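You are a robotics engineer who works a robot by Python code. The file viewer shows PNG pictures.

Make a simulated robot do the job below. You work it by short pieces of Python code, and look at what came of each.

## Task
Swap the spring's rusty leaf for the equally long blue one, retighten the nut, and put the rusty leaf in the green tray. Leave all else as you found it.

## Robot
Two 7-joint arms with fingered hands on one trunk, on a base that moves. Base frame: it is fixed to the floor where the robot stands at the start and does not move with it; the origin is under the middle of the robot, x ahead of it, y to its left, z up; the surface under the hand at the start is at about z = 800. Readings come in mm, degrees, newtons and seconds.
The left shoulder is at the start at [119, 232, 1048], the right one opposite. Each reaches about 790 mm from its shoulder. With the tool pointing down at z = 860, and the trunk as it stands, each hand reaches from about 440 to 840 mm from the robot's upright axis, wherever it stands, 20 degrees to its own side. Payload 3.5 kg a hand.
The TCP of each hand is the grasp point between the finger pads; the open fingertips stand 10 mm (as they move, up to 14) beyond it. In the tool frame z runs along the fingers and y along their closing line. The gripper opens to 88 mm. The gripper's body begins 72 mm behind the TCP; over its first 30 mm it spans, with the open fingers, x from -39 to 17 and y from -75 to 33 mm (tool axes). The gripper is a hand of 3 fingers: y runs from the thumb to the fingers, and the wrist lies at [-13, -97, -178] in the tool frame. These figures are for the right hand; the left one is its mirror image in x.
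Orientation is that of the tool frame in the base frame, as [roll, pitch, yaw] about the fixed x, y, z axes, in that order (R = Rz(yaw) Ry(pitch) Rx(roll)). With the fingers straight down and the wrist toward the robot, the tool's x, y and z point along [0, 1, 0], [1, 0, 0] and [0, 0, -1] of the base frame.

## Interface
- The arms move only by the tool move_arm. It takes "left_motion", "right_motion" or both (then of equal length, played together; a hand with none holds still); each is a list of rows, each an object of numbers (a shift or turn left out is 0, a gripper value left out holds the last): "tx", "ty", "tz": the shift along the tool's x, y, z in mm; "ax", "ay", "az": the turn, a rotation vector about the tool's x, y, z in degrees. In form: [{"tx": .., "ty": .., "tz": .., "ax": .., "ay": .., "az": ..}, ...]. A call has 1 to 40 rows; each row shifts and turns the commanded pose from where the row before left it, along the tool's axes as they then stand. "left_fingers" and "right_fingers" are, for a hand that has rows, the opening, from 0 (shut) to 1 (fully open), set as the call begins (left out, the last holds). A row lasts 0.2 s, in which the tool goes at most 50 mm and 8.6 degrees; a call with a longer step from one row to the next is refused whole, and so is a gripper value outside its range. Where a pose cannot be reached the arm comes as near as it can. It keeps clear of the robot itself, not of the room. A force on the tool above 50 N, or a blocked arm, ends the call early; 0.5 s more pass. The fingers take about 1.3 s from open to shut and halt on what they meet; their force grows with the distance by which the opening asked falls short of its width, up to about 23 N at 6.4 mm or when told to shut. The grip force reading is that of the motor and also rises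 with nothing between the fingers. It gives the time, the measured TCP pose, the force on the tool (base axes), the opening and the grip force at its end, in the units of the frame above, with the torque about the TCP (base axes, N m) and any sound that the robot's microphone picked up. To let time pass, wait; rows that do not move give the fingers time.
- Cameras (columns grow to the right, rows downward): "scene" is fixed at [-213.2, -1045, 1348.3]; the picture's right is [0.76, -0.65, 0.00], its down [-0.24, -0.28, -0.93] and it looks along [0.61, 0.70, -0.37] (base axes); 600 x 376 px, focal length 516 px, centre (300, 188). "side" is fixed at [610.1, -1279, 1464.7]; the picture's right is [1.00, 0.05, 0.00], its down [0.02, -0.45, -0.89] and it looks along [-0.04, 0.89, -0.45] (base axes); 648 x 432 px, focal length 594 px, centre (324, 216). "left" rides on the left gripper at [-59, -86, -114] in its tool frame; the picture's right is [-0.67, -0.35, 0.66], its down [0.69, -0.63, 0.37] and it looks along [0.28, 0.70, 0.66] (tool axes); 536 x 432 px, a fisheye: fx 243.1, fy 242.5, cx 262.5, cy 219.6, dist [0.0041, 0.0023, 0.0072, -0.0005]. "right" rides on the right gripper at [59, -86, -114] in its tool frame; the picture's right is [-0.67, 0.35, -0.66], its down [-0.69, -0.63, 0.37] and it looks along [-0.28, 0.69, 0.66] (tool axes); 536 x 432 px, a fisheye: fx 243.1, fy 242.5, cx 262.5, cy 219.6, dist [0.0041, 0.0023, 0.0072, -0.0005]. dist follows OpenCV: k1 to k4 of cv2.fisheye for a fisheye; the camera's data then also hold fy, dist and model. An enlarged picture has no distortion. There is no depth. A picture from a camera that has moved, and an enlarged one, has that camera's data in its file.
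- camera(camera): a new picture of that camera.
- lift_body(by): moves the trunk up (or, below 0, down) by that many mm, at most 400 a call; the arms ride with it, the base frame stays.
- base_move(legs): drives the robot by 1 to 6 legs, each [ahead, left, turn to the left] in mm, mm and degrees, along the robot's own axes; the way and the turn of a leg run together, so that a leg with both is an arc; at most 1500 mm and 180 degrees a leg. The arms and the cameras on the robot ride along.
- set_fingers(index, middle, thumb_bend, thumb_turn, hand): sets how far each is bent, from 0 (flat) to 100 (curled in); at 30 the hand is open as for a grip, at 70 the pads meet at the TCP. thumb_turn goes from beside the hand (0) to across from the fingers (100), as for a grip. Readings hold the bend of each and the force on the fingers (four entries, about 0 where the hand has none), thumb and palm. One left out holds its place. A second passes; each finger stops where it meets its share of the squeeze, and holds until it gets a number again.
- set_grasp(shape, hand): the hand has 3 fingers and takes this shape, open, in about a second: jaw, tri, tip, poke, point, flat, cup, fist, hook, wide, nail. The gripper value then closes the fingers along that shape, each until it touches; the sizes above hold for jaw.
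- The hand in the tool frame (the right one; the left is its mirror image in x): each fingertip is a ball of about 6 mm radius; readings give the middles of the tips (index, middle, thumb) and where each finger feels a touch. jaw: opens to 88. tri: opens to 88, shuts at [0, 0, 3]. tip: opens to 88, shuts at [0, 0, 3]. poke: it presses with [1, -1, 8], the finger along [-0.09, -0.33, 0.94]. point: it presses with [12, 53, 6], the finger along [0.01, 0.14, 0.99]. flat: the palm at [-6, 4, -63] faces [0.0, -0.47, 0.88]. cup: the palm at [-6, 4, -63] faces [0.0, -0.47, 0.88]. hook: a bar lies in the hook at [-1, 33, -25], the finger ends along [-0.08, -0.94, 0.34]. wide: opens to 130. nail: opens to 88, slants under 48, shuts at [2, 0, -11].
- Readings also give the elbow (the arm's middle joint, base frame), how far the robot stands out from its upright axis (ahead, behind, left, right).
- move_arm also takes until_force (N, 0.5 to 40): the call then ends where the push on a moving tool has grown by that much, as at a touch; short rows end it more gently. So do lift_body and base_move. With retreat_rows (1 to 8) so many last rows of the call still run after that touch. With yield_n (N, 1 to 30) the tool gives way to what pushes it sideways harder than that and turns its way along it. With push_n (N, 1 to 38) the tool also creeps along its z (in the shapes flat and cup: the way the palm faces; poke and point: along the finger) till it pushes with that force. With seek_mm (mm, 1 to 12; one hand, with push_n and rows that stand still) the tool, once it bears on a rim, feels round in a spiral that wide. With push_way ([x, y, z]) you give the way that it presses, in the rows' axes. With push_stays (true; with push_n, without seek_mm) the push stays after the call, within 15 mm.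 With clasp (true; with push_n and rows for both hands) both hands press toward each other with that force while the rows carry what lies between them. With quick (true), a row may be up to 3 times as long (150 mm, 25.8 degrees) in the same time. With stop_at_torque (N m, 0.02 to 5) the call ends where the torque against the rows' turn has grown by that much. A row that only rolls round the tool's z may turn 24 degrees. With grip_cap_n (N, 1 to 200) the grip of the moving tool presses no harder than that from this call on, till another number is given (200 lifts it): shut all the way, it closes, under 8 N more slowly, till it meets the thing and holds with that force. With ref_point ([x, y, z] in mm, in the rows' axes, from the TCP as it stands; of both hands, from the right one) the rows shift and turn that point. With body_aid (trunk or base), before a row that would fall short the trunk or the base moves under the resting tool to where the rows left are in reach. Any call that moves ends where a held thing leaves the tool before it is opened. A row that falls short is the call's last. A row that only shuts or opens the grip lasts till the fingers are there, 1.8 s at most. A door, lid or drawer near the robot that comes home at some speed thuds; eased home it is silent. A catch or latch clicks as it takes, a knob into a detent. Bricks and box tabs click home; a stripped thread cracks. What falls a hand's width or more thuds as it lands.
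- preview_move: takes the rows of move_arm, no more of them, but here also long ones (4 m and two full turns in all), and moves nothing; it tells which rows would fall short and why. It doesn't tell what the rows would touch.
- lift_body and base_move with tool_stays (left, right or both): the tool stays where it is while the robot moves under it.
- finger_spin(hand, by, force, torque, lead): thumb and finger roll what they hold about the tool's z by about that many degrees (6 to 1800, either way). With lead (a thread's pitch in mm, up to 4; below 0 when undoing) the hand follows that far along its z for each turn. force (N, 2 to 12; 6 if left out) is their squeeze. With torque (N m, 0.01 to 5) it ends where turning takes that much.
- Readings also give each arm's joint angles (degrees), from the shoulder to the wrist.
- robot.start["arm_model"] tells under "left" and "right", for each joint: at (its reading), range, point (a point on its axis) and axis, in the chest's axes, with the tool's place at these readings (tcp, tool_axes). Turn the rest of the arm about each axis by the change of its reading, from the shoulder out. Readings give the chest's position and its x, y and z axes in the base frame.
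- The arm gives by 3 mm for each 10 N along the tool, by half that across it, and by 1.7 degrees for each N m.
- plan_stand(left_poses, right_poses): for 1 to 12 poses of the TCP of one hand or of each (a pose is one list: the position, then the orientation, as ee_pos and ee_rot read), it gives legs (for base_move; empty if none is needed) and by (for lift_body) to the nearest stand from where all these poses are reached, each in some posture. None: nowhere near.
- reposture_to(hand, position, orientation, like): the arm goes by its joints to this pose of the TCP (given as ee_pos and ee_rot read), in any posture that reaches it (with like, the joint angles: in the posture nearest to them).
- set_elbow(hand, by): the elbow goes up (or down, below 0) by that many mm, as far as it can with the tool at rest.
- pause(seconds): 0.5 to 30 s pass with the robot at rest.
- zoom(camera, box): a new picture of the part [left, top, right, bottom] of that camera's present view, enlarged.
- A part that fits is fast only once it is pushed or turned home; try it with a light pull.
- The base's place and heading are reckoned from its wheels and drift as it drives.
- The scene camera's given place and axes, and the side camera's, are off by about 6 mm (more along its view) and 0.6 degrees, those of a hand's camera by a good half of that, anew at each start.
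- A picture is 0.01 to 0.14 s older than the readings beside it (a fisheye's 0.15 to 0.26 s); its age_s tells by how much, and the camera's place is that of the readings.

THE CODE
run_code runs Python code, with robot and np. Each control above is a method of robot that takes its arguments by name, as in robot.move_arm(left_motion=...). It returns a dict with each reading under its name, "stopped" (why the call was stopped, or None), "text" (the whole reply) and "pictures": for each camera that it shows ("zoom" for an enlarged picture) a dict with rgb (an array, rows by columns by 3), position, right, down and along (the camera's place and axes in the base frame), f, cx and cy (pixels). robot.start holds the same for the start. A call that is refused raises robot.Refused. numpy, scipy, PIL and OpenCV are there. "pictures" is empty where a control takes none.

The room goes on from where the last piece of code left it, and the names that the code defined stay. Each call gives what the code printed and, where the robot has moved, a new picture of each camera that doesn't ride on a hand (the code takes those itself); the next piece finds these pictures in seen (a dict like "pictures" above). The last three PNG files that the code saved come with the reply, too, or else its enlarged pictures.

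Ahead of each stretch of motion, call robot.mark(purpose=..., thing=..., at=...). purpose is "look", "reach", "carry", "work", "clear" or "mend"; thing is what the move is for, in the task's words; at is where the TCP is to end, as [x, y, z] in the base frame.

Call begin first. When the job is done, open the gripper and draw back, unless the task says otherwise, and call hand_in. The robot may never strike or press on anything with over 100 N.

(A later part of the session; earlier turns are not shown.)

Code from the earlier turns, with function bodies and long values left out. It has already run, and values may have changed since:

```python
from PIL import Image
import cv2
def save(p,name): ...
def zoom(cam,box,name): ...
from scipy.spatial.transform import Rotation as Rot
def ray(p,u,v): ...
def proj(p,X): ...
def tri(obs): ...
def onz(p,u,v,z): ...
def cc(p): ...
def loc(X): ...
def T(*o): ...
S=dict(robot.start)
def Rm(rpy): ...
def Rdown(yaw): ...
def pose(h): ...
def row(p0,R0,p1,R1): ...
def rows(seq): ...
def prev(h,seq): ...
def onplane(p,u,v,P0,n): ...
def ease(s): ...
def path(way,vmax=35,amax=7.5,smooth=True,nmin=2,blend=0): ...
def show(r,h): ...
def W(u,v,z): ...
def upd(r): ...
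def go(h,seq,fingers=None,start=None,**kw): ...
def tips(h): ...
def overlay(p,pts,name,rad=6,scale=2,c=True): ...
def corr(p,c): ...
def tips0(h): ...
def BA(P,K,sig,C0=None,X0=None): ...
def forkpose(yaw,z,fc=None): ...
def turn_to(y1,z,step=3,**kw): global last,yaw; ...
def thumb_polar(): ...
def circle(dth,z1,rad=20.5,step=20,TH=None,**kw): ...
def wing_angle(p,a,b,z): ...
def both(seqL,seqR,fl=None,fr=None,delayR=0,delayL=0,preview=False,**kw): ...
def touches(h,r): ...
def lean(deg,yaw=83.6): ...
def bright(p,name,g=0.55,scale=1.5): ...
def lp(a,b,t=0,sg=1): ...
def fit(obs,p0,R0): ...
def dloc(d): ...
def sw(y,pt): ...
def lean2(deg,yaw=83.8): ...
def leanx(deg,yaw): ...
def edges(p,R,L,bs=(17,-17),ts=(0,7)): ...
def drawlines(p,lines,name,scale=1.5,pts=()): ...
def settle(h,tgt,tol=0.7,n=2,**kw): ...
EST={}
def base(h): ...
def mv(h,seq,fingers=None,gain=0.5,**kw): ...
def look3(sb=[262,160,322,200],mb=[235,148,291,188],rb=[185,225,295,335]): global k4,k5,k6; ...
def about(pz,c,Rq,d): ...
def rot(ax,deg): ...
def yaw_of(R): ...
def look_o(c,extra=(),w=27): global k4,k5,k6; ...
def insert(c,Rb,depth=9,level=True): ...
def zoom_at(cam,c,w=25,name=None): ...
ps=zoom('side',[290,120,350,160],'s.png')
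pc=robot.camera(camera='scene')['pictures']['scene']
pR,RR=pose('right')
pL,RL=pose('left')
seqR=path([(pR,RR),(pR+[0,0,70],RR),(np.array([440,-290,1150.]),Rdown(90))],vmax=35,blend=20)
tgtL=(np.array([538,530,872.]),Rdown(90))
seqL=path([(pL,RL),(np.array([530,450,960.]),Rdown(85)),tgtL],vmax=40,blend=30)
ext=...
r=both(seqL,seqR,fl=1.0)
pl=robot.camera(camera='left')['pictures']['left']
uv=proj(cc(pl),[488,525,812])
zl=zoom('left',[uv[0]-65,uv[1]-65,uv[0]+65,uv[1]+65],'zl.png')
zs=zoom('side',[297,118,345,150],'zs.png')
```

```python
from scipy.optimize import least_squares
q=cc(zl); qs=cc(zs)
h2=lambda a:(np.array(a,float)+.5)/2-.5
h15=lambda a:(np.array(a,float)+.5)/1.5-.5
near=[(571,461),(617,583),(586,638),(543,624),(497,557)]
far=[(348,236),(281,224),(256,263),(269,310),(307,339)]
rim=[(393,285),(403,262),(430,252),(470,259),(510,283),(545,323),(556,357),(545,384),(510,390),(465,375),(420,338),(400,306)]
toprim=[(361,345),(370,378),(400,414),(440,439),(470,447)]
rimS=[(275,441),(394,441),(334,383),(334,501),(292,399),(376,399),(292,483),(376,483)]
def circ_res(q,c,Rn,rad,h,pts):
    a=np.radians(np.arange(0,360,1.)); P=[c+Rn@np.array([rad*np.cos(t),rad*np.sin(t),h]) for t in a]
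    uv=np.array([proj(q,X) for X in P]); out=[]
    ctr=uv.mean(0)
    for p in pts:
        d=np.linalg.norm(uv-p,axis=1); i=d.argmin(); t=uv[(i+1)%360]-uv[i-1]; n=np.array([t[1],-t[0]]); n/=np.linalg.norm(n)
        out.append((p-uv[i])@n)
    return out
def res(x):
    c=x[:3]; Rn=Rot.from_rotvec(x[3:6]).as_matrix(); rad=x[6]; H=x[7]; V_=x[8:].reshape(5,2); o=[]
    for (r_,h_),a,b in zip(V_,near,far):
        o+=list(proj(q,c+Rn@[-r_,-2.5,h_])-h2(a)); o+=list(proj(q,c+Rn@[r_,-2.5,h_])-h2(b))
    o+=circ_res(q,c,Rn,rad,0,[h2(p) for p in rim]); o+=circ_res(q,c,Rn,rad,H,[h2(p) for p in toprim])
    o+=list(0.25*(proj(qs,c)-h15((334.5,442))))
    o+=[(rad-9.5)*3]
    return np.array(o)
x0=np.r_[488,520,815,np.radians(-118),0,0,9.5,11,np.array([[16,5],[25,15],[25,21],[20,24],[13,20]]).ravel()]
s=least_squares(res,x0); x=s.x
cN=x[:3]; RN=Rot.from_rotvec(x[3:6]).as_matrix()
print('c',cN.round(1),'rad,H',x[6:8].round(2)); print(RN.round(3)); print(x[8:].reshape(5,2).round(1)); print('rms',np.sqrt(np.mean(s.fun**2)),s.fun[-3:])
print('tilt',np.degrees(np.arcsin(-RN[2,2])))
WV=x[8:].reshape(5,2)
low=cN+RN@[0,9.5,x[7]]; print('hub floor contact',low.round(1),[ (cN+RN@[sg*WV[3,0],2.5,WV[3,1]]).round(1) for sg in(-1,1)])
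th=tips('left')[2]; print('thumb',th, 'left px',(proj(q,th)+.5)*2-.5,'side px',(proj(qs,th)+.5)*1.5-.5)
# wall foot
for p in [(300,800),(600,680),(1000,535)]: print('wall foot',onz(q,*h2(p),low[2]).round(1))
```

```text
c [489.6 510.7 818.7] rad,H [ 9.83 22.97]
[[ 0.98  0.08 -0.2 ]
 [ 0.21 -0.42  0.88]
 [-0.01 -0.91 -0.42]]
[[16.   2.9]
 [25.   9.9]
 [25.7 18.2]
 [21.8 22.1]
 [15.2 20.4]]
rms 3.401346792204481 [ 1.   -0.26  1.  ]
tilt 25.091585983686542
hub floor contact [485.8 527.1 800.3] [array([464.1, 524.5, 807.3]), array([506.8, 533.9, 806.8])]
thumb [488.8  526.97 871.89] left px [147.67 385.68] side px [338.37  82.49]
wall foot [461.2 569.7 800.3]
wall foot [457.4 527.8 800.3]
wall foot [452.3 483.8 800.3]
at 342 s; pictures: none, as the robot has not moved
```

```python
def res2(x): return np.r_[res(x),(x[7]-11)*3]
x0=np.r_[cN,Rot.from_matrix(RN).as_rotvec(),9.5,11,WV.ravel()]
s=least_squares(res2,x0,loss='soft_l1'); x=s.x
cN=x[:3]; RN=Rot.from_rotvec(x[3:6]).as_matrix(); WV=x[8:].reshape(5,2)
print('c',cN.round(1),'rad,H',x[6:8].round(2)); print(RN.round(3)); print(WV.round(1)); print('rms',np.sqrt(np.mean(s.fun**2)),s.fun.round(1))
print('tilt',np.degrees(np.arcsin(-RN[2,2])))
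def nut_pts(c,Rn,rad=9.5,H=11):
    a=np.radians(np.arange(0,361,15.)); L=[]
    for rr,h in((rad,0),(rad,H),(5.5,0)): L.append([c+Rn@[rr*np.cos(t),rr*np.sin(t),h] for t in a])
    for sg in(-1,1):
        for t in(-2.5,2.5): L.append([c+Rn@[sg*r_,t,h_] for r_,h_ in [(9,1.)]+list(WV)+[(9,11)]])
    return L
def draw(p,L,name,scale=2):
    q=cc(p); im=np.clip((np.asarray(p['rgb'])/255.)**0.55*255,0,255).astype(np.uint8); im=cv2.resize(im,None,fx=scale,fy=scale,interpolation=cv2.INTER_CUBIC)
    for l in L:
        uv=np.array([(proj(q,X)+.5)*scale-.5 for X in l]); cv2.polylines(im,[np.round(uv*16).astype(np.int32)],False,(255,0,0),1,cv2.LINE_AA,4)
    Image.fromarray(im).save(name)
draw(zl,nut_pts(cN,RN),'a.png'); draw(zs,nut_pts(cN,RN),'b.png',1.5)
low=cN+RN@[0,9.5,11]; print('hub floor contact',low.round(1),[ (cN+RN@[sg*WV[3,0],2.5,WV[3,1]]).round(1) for sg in(-1,1)])
```

```text
c [489.8 510.8 818.5] rad,H [ 9.37 10.91]
[[ 0.98  0.1  -0.18]
 [ 0.21 -0.5   0.84]
 [-0.   -0.86 -0.51]]
[[16.1  2.9]
 [25.1 10.5]
 [25.9 19.6]
 [22.  23.9]
 [15.3 22. ]]
rms 0.5745438155315943 [ 0.1  0.3  0.7 -0.   0.1  0.   0.1  0.1  1.   0.1  0.5  1.  -1.2 -0.2 -0.8 -1.  -0.1 -0.2 -0.3 -0.   0.1 -0.6 -0.3  0.4  0.2 -0.2 -0.2  0.8  0.3  0.3 -0.5
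 -0.9  0.7  0.9  0.2 -0.6 -1.2  1.2 -0.1 -0.4 -0.3]
tilt 30.52740719229403
hub floor contact [488.8 515.4 804.7] [array([464.2, 525.1, 804.3]), array([507.2, 534.3, 804.1])]
at 342 s; pictures: a.png, b.png
```

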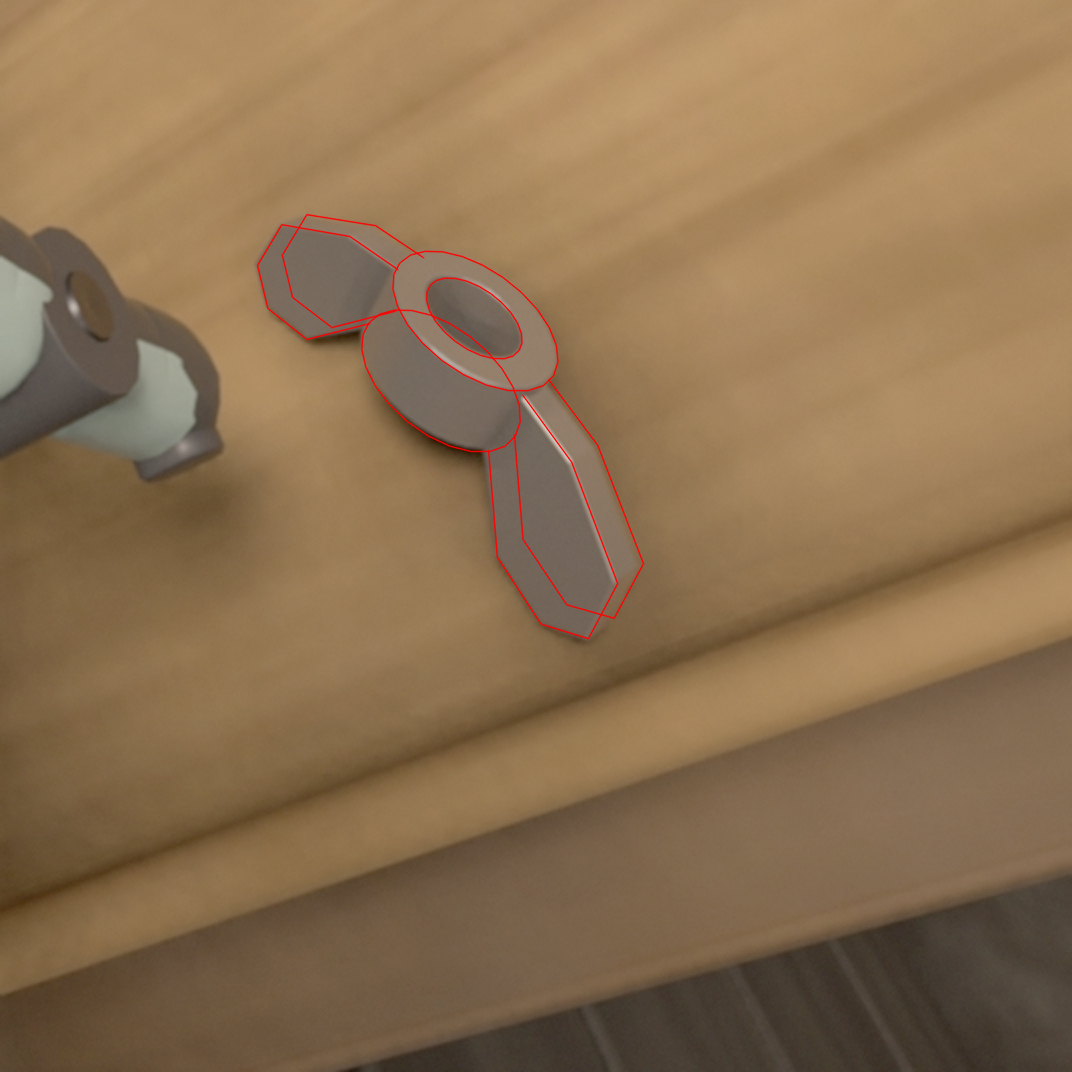

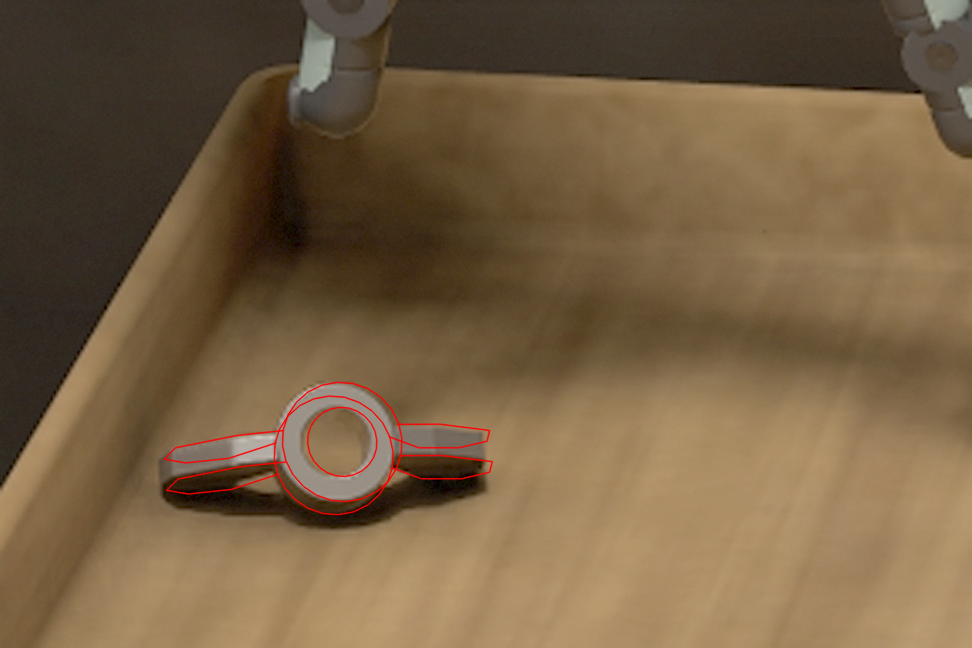

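```python
th=tips('left')[2]
def ballfit(q,pts,X):
    uv=proj(q,X); rr=np.linalg.norm(proj(q,X+6*q['right'])-uv); P=np.array(pts)
    s=least_squares(lambda c:np.linalg.norm(P-c,axis=1)-rr,uv); return s.x-uv,rr,s.fun
dl,rl_,f1=ballfit(q,[h2(p) for p in [(203,348),(213,365),(219,385),(218,408),(214,422)]],th); print(dl,rl_,f1)
ds,rs_,f2=ballfit(qs,[h15(p) for p in [(376,100),(370,119),(356,132),(338,136),(320,132)]],th); print(ds,rs_,f2)
for k in(1,0.7):
    X,e=tri([(q,*(proj(q,cN)-k*dl)),(qs,*(h15((334.5,442))-ds))]); print(k,X.round(1),e.round(2))
im=Image.open('zl.png').crop((0,200,320,520)).resize((960,960),Image.BICUBIC); a=np.array(im)
c=((proj(q,th)+dl+.5)*2-.5-[0,200])*3; cv2.circle(a,tuple(int(v) for v in c),int(rl_*6),(255,0,0),1); Image.fromarray(a).save('a.png')
```

```text
[4.08 3.63] 32.11671027072482 [ 0.46 -0.3  -0.28 -0.13  0.4 ]
[-0.34 10.33] 25.551273906316116 [-0.09  0.05  0.15 -0.21  0.06]
1 [489.5 510.3 821.3] [0.75 0.75]
0.7 [489.4 510.2 821.2] [0.59 0.59]
at 342 s; pictures: a.png
```

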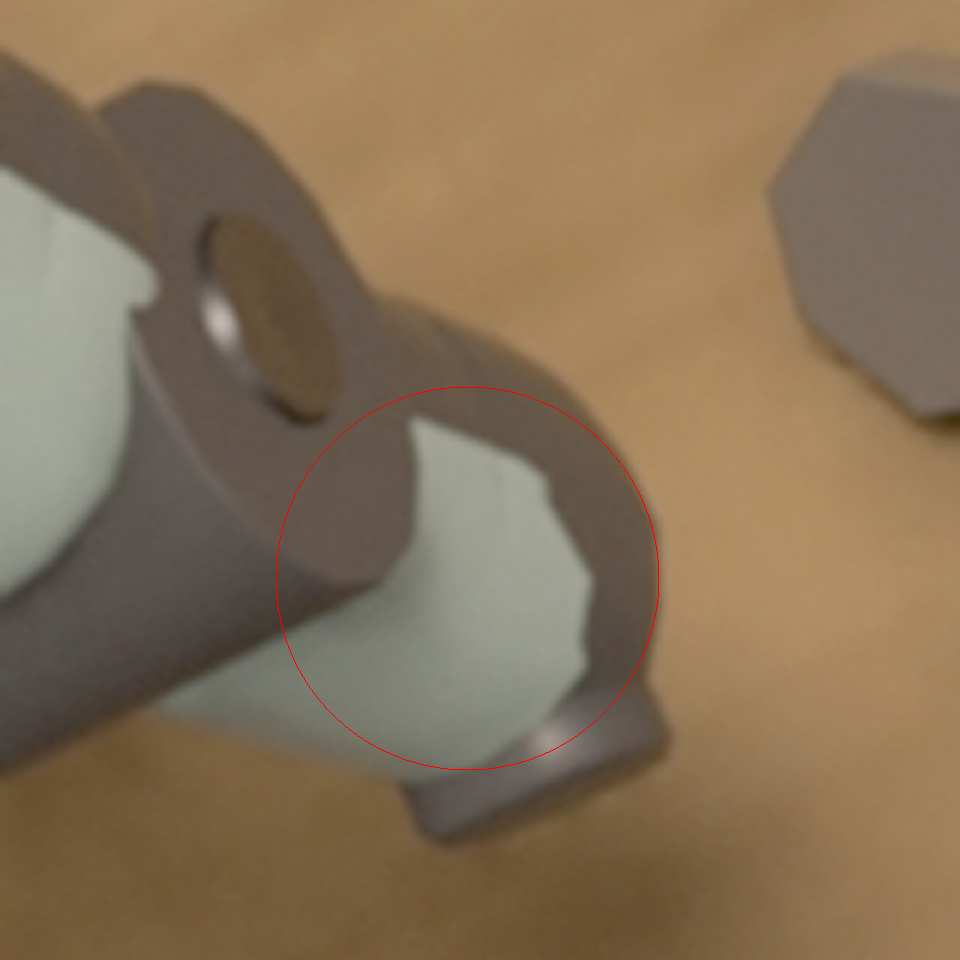

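```python
aN=np.array([-0.21,0.978,0]); lowN=np.array([488.0,514.9,806.5])
thT=np.array(S['left_fingertips'][2]); R0=Rdown(90)
ball0=lowN+4.5*aN+[0,0,26.2]
tg=(ball0+[0,0,6]-R0@thT,R0)
robot.mark(purpose='mend',thing='the nut',at=list(tg[0].round(1)))
r=mv('left',path([pose('left'),tg],vmax=14)); show(r,'left'); print(tips('left')[2],ball0)
uv=proj(cc(robot.camera(camera='left')['pictures']['left']|{'cam':'left'}),cN)
zl=zoom('left',[uv[0]-65,uv[1]-65,uv[0]+65,uv[1]+65],'zl.png'); zl['cam']='left'; draw(zl,nut_pts(cN,RN),'zl.png')
zs=zoom('side',[297,118,345,150],'zs.png'); zs['cam']='side'; bright(zs,'zs.png')
print((proj(cc(zs),tips('left')[2])+.5)*1.5-.5)
```

```text
t 343.8 stopped: None
   left ee_pos [537.6, 521.5, 839.6]
   left ee_rot [-179.9, 0.1, 89.8]
   left wrist_force [0.0, 0.6, -0.2]
   left torque [0.01, -0.02, 0.01]
   left width 81.1
   left gripper_force 0.1
   left finger forces [0.0, 0.0, 0.0, 0.0, 0.1, 0.0]
   left fingertips [[-6.2, 48.6, 1.4], [9.8, 50.7, 2.1], [-0.3, -50.4, 0.7]]
   left joint angles [30.6, 106.1, -29.5, 93.8, 111.3, -42.0, 18.1]
[487.2  521.37 838.99] [487.06 519.3  832.7 ]
[328.17 294.76]
at 345 s; pictures: scene, side, zl.png, zs.png
```

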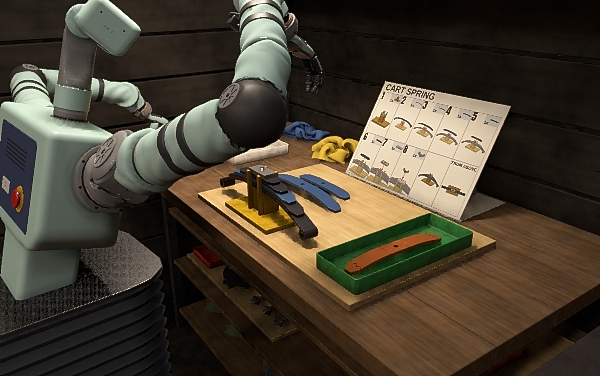

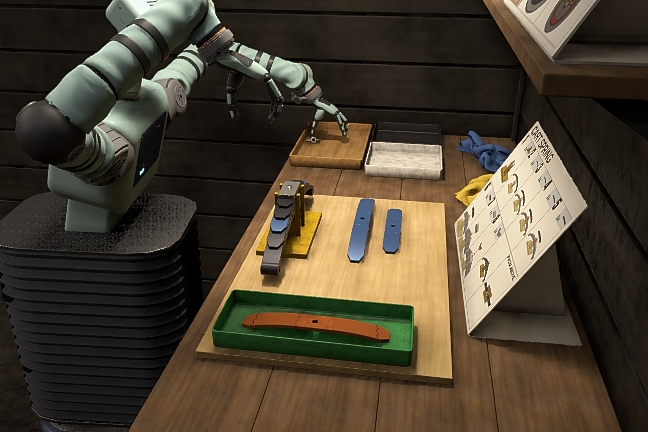

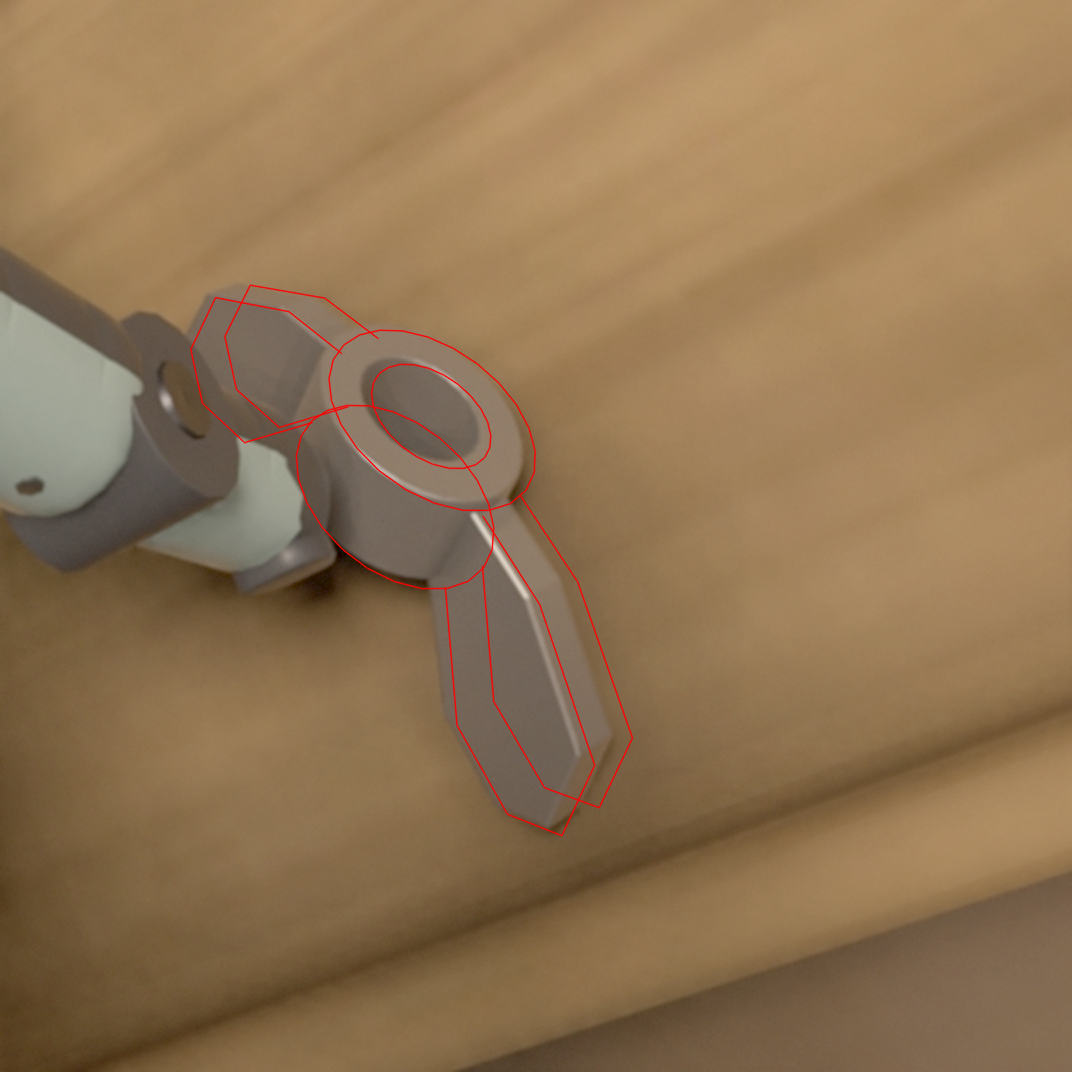

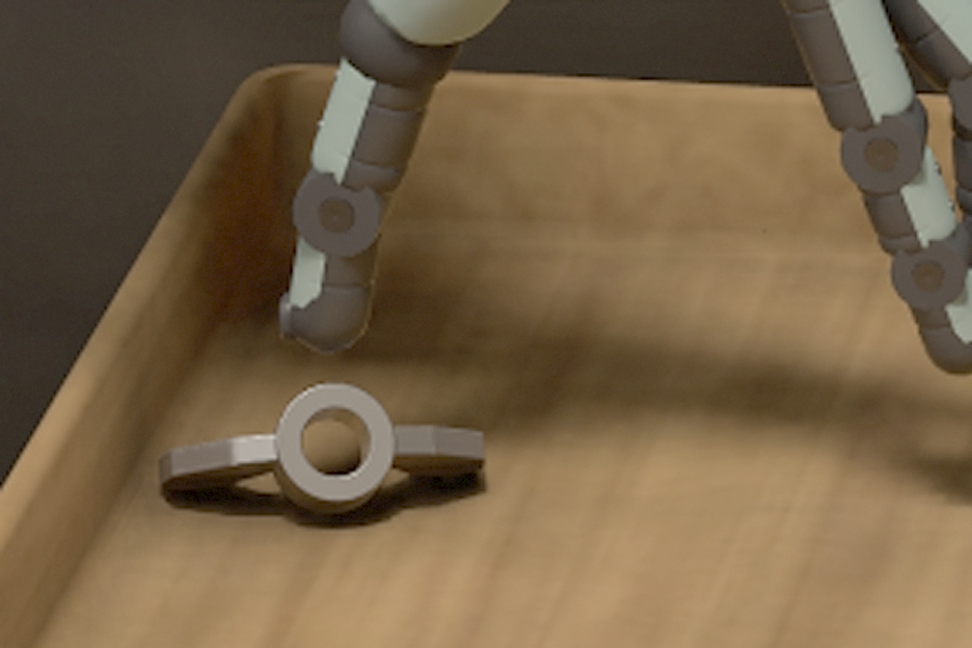

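```python
q2=cc(zl); qs2=cc(zs); th=tips('left')[2]
ds2,_,f=ballfit(qs2,[h15(p) for p in [(370,315),(364,334),(350,346),(329,352),(308,346)]],th); print(ds2,f)
X,e=tri([(q2,*(h2((421,411))-dl)),(qs2,*(h15((334.5,442))-ds2))]); print(X.round(1),e.round(2))
lowN=X+(RN@[0,9.5,11]); ball0=lowN+4.5*aN+[0,0,26.2]; print(lowN.round(1),ball0.round(1),th)
```

```text
[ 1.89 12.94] [ 0.59  0.25 -0.7  -0.16  0.77]
[489.3 510.2 822.1] [1.03 1.03]
[488.2 514.7 808.4] [487.3 519.1 834.6] [487.2  521.37 838.99]
at 345 s; pictures: none, as the robot has not moved
```

```python
b=np.array([487.2,519.3,0])
seq=[(b+[0,0,z]-R0@thT,R0) for z in [837,835.8,834.8,833.8,832.8,831.8,830.8,829.8,828.8,827.8]]
r=mv('left',seq,until_force=1.2); show(r,'left'); print(tips('left')[2], r.get('left_touch'))
def lookN():
    global zl,zs
    zl=zoom('left',[uv[0]-75,uv[1]-75,uv[0]+55,uv[1]+55],'zl.png'); zl['cam']='left'; bright(zl,'zl.png',scale=2)
    zs=zoom('side',[297,122,333,152],'zs.png'); zs['cam']='side'; bright(zs,'zs.png')
lookN()
```

```text
t 349.1 stopped: stopped in row 9 (left hand): the force on the tool changed by as much as was asked; the commanded pose now lies on the row's line, as far along as the tool got
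   left ee_pos [538.6, 520.0, 832.3]
   left ee_rot [179.8, -0.2, 90.3]
   left wrist_force [-1.6, -0.2, 0.4]
   left torque [0.03, 0.05, 0.03]
   left width 80.5
   left gripper_force 0.1
   left finger forces [0.0, 0.1, 0.1, 0.0, 0.9, 0.0]
   left fingertips [[-6.2, 48.6, 1.4], [9.8, 50.7, 2.1], [-0.3, -50.4, 0.7]]
   left joint angles [30.6, 105.4, -29.9, 94.2, 108.5, -41.4, 20.1]
[488.2  519.44 831.42] [None, None, [-3.3, -50.5, 5.2]]
at 350 s; pictures: scene, side, zl.png, zs.png
```

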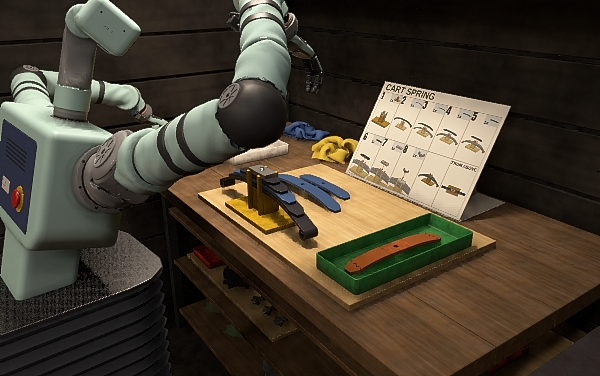

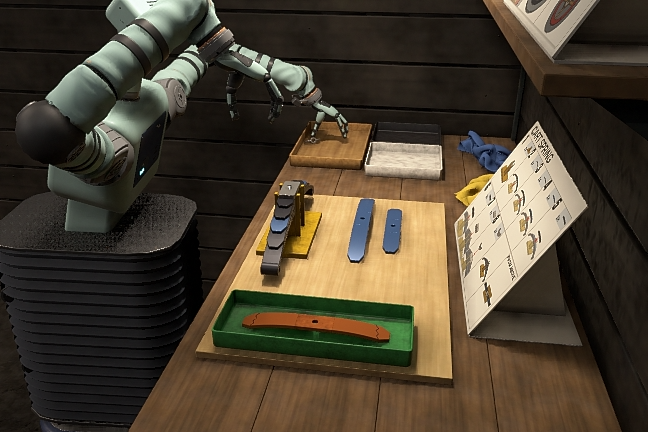

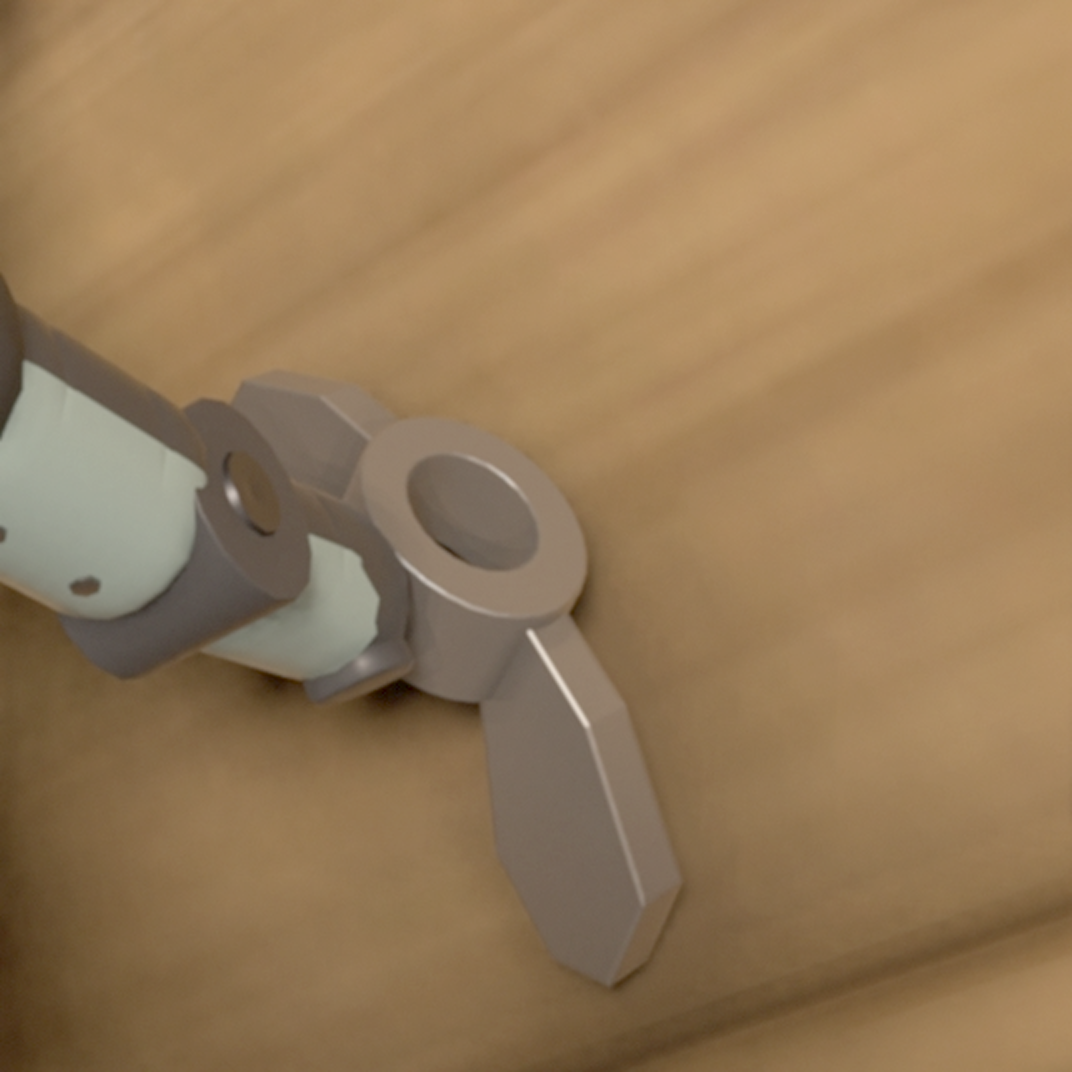

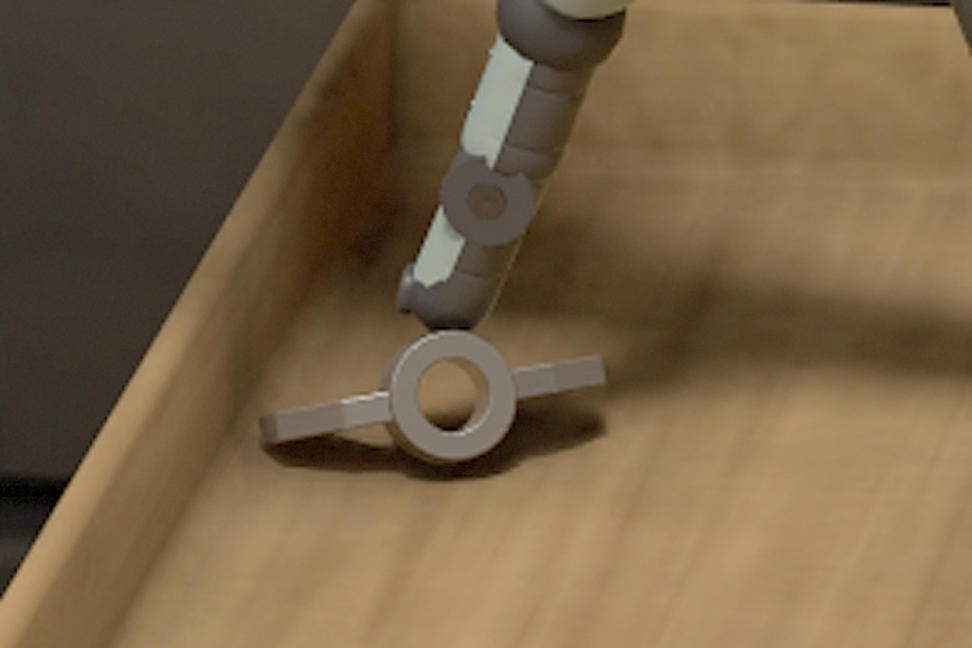

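```python
p0,Rq=pose('left')
dist=[1.5,4.5,8,11.5,15,18.5,22,25.5,29,32,34]
prof=lambda d:np.interp(d,[0,5,10,15,20,26,30,34],[0,-0.3,-1.0,-0.5,-0.5,-1.4,-2.4,-2.8])
seq=[(p0-d*aN+[0,0,prof(d)],Rq) for d in dist]
robot.mark(purpose='mend',thing='the nut',at=list(seq[-1][0].round(1)))
r=go('left',seq,push_n=1.5); EST['left']=pose('left'); show(r,'left'); print(tips('left')[2], r.get('left_touch'), r.get('heard'))
lookN()
```

```text
t 352.6 stopped: None
   left ee_pos [546.4, 486.5, 827.3]
   left ee_rot [179.8, -0.3, 90.3]
   left wrist_force [-0.2, 0.4, 0.7]
   left torque [-0.01, -0.01, 0.01]
   left width 87.1
   left gripper_force 0.0
   left finger forces [0.1, 0.0, 0.1, 0.0, 0.0, 0.0]
   left fingertips [[-6.2, 48.6, 1.4], [9.8, 50.7, 2.1], [-0.3, -50.4, 0.7]]
   left joint angles [33.9, 102.2, -30.0, 98.9, 98.5, -45.1, 32.2]
[496.   485.94 826.42] None None
at 353 s; pictures: scene, side, zl.png, zs.png
```

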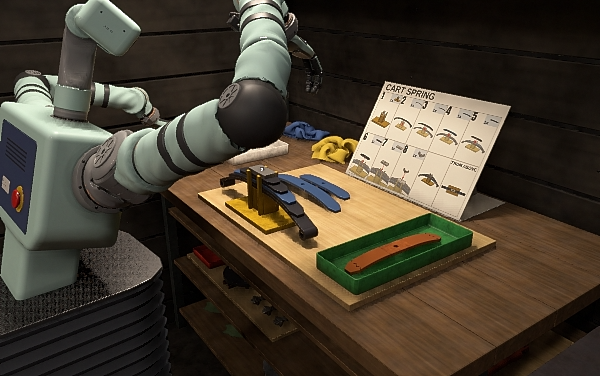

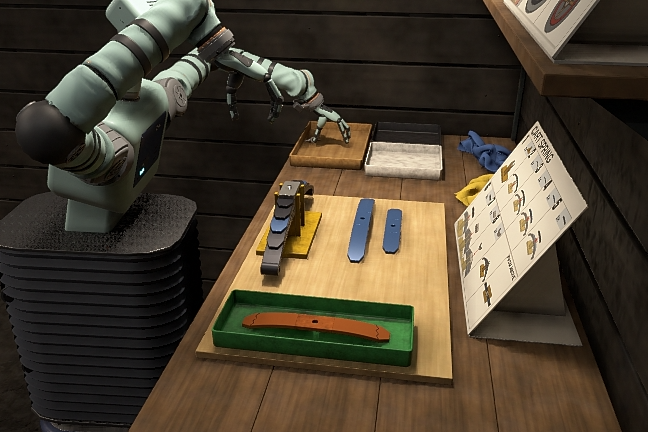

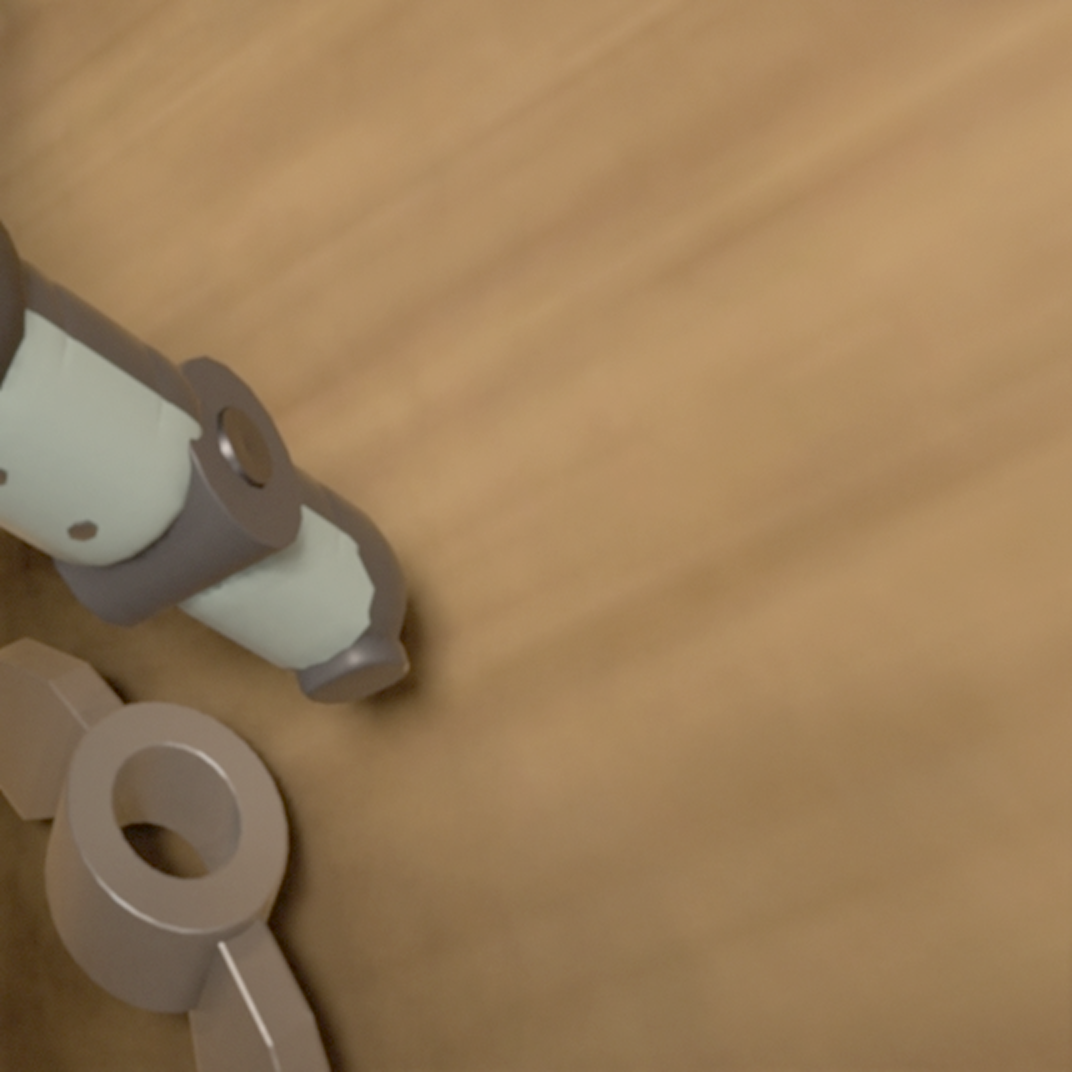

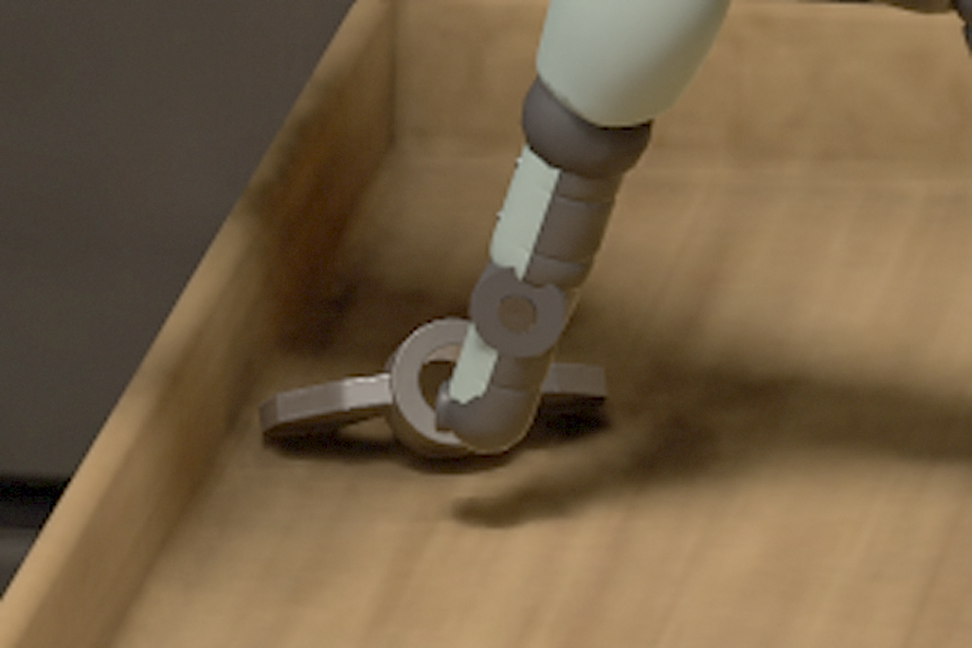

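```python
pl=robot.camera(camera='left')['pictures']['left']; pl['cam']='left'
uv=proj(cc(pl),cN); zl=zoom('left',[uv[0]-65,uv[1]-65,uv[0]+65,uv[1]+65],'zl.png'); zl['cam']='left'; draw(zl,nut_pts(cN,RN),'zl.png'); bright(zl,'a.png',scale=2)
```

```text
at 353 s; pictures: zl.png, a.png
```

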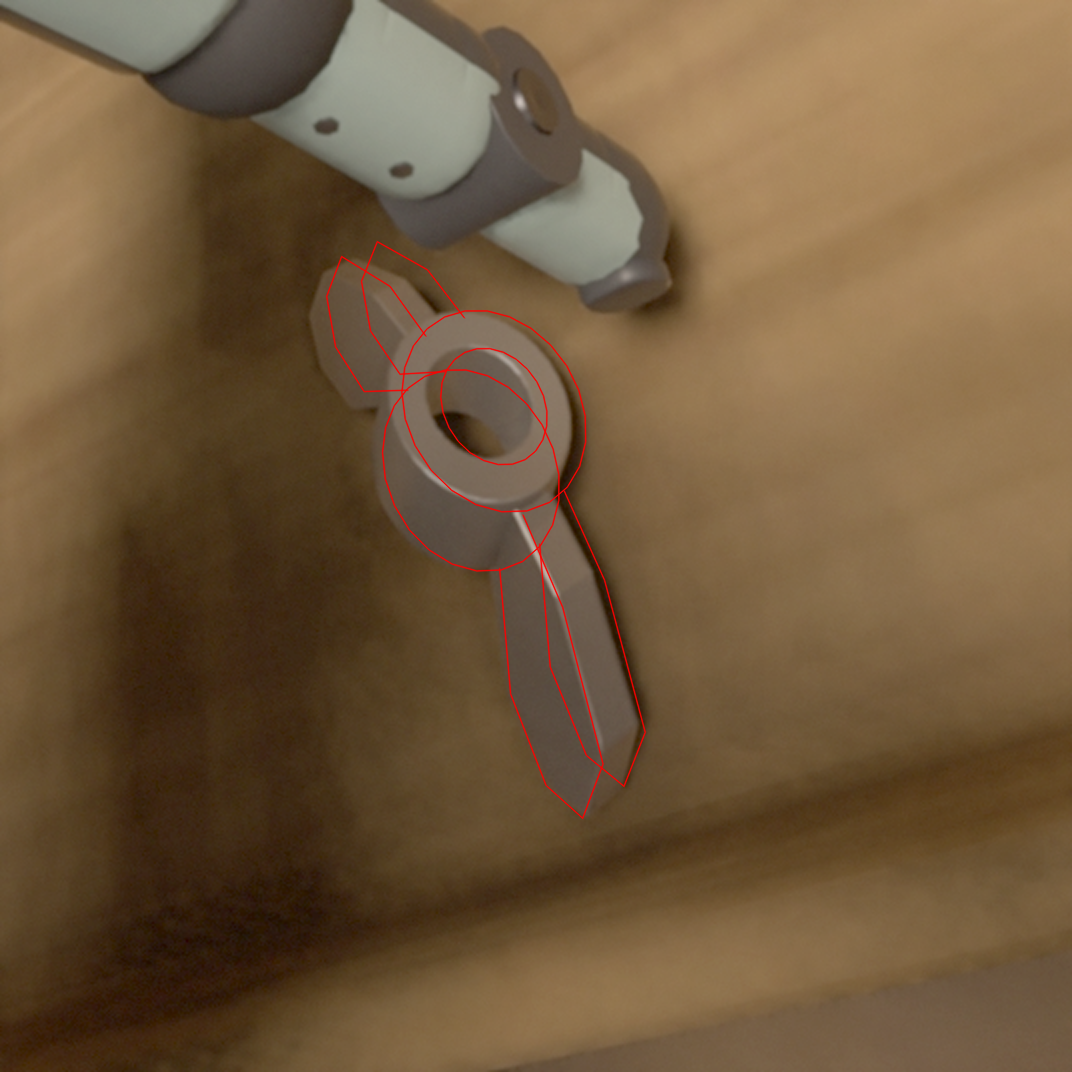

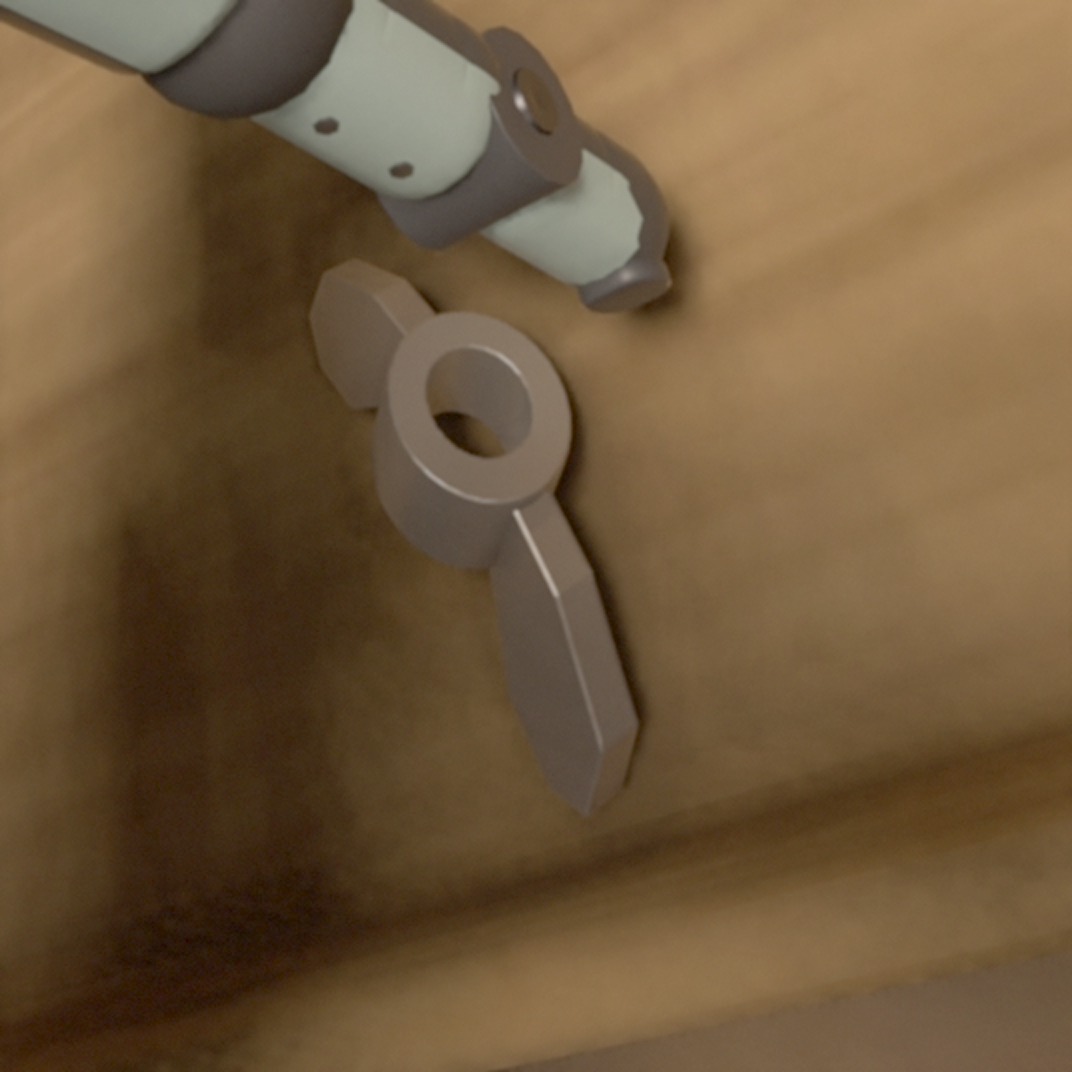

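```python
def fitnut(zl,pts,c0,R0_,floor=None,w=0.5,side=None):
    q=cc(zl)
    def f(x):
        c=x[:3]; Rn=Rot.from_rotvec(x[3:6]).as_matrix()@R0_; o=[]
        for X,p in pts: o+=list(proj(q,c+Rn@np.array(X,float))-h2(p))
        if floor is not None:
            P=np.array([X for l in nut_pts(c,Rn) for X in l]); o.append(w*4*(P[:,2].min()-floor))
        return np.array(o)
    s=least_squares(f,np.r_[c0,0,0,0],loss='soft_l1'); return s.x[:3],Rot.from_rotvec(s.x[3:6]).as_matrix()@R0_,s.fun
wv=lambda sg,t,i:(sg*WV[i,0],t,WV[i,1])
pts=[((0,0,0),(479,401)),(wv(-1,-2.5,0),(558,597)),(wv(-1,-2.5,1),(604,752)),(wv(-1,-2.5,2),(586,813)),(wv(-1,2.5,0),(593,574)),(wv(-1,2.5,1),(638,723)),
     (wv(1,-2.5,0),(373,296)),(wv(1,-2.5,1),(324,272)),(wv(1,-2.5,2),(309,316)),(wv(1,-2.5,4),(351,408)),(wv(1,2.5,1),(355,258)),(wv(1,2.5,0),(405,279))]
c2,R2,f=fitnut(zl,pts,cN,RN,floor=804.5); print(c2.round(1),R2.round(2),f.round(1)); print('low',(c2+R2@[0,9.5,11]).round(1))
q=cc(zl); th=tips('left')[2]
d,rr,f=ballfit(q,[h2(p) for p in [(645,170),(660,192),(668,215),(666,240),(662,256)]],th); print(d,rr,f, 'mm', d/rr*6, q['right'].round(2),q['down'].round(2))
```

```text
[490.6 512.6 818.3] [[ 0.96  0.15 -0.24]
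 [ 0.28 -0.48  0.83]
 [ 0.01 -0.87 -0.5 ]] [-0.   0.9 -1.3  0.4 -0.8  0.7 -0.4  0.7  1.1 -2.7  2.2 -1.7 -0.7 -0.1 -0.8  0.4  0.   0.1 -0.4  0.3  1.1 -0.8  1.5 -0.6 -0.8]
low [489.4 517.2 804.6]
[1.87 6.09] 31.676690351595102 [ 0.98 -0.69 -0.45 -0.4   0.99] mm [0.35 1.15] [-0.34 -0.67 -0.66] [-0.63  0.68 -0.37]
at 353 s; pictures: none, as the robot has not moved
```

```python
aN=np.array([-0.28,0.96,0]); lowN=np.array([488.7,516.6,805.0]); cN,RN=c2,R2
b=np.r_[(lowN+4.0*aN)[:2]+[1.2,0],0]; print(b)
p0,Rq=pose('left'); tp=lambda X:(np.array(X,float)-R0@thT,R0)
seq=path([(p0,Rq),tp([494,494,841]),tp(b+[0,-2,841]),tp(b+[0,0,835.5])],vmax=12,blend=5)
robot.mark(purpose='mend',thing='the nut',at=list(tp(b+[0,0,830])[0].round(1)))
r=mv('left',seq); print(tips('left')[2],[ (s[0]+R0@thT).round(1) for s in seq])
seq=[tp(b+[0,0,z]) for z in [834,833,832,831,830,829,828,827,826]]
r=mv('left',seq,until_force=2.5); show(r,'left'); print(tips('left')[2], r.get('left_touch'))
def lookN(X=None):
    global zl,zs
    pl=robot.camera(camera='left')['pictures']['left']; pl['cam']='left'
    uv=proj(cc(pl),cN if X is None else X)
    zl=zoom('left',[uv[0]-65,uv[1]-65,uv[0]+65,uv[1]+65],'zl.png'); zl['cam']='left'; bright(zl,'zl.png',scale=2)
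    zs=zoom('side',[297,122,333,152],'zs.png'); zs['cam']='side'; bright(zs,'zs.png')
lookN()
```

```text
[488.78 520.44   0.  ]
[488.   519.49 834.89] [array([495.8, 487.1, 828.3]), array([495. , 489.9, 833.5]), array([493.7, 495.6, 840.3]), array([491.3, 506.8, 841. ]), array([489.3, 516.1, 840.5]), array([488.8, 519.8, 837.4]), array([488.8, 520.4, 835.5])]
t 356.2 stopped: stopped in row 7 (left hand): the force on the tool changed by as much as was asked; the commanded pose now lies on the row's line, as far along as the tool got
   left ee_pos [538.8, 521.2, 832.4]
   left ee_rot [-179.8, 0.1, 89.8]
   left wrist_force [0.6, -0.2, 1.8]
   left torque [0.0, 0.08, 0.01]
   left width 87.6
   left gripper_force 0.1
   left finger forces [0.0, 0.0, 0.0, 0.0, 1.0, 0.0]
   left fingertips [[-6.2, 48.6, 1.4], [9.8, 50.7, 2.1], [-0.3, -50.4, 0.7]]
   left joint angles [30.5, 104.9, -29.5, 93.3, 110.2, -42.2, 18.3]
[488.4  521.08 831.88] [None, None, [-2.9, -52.0, 6.1]]
at 356 s; pictures: scene, side, zl.png, zs.png
```

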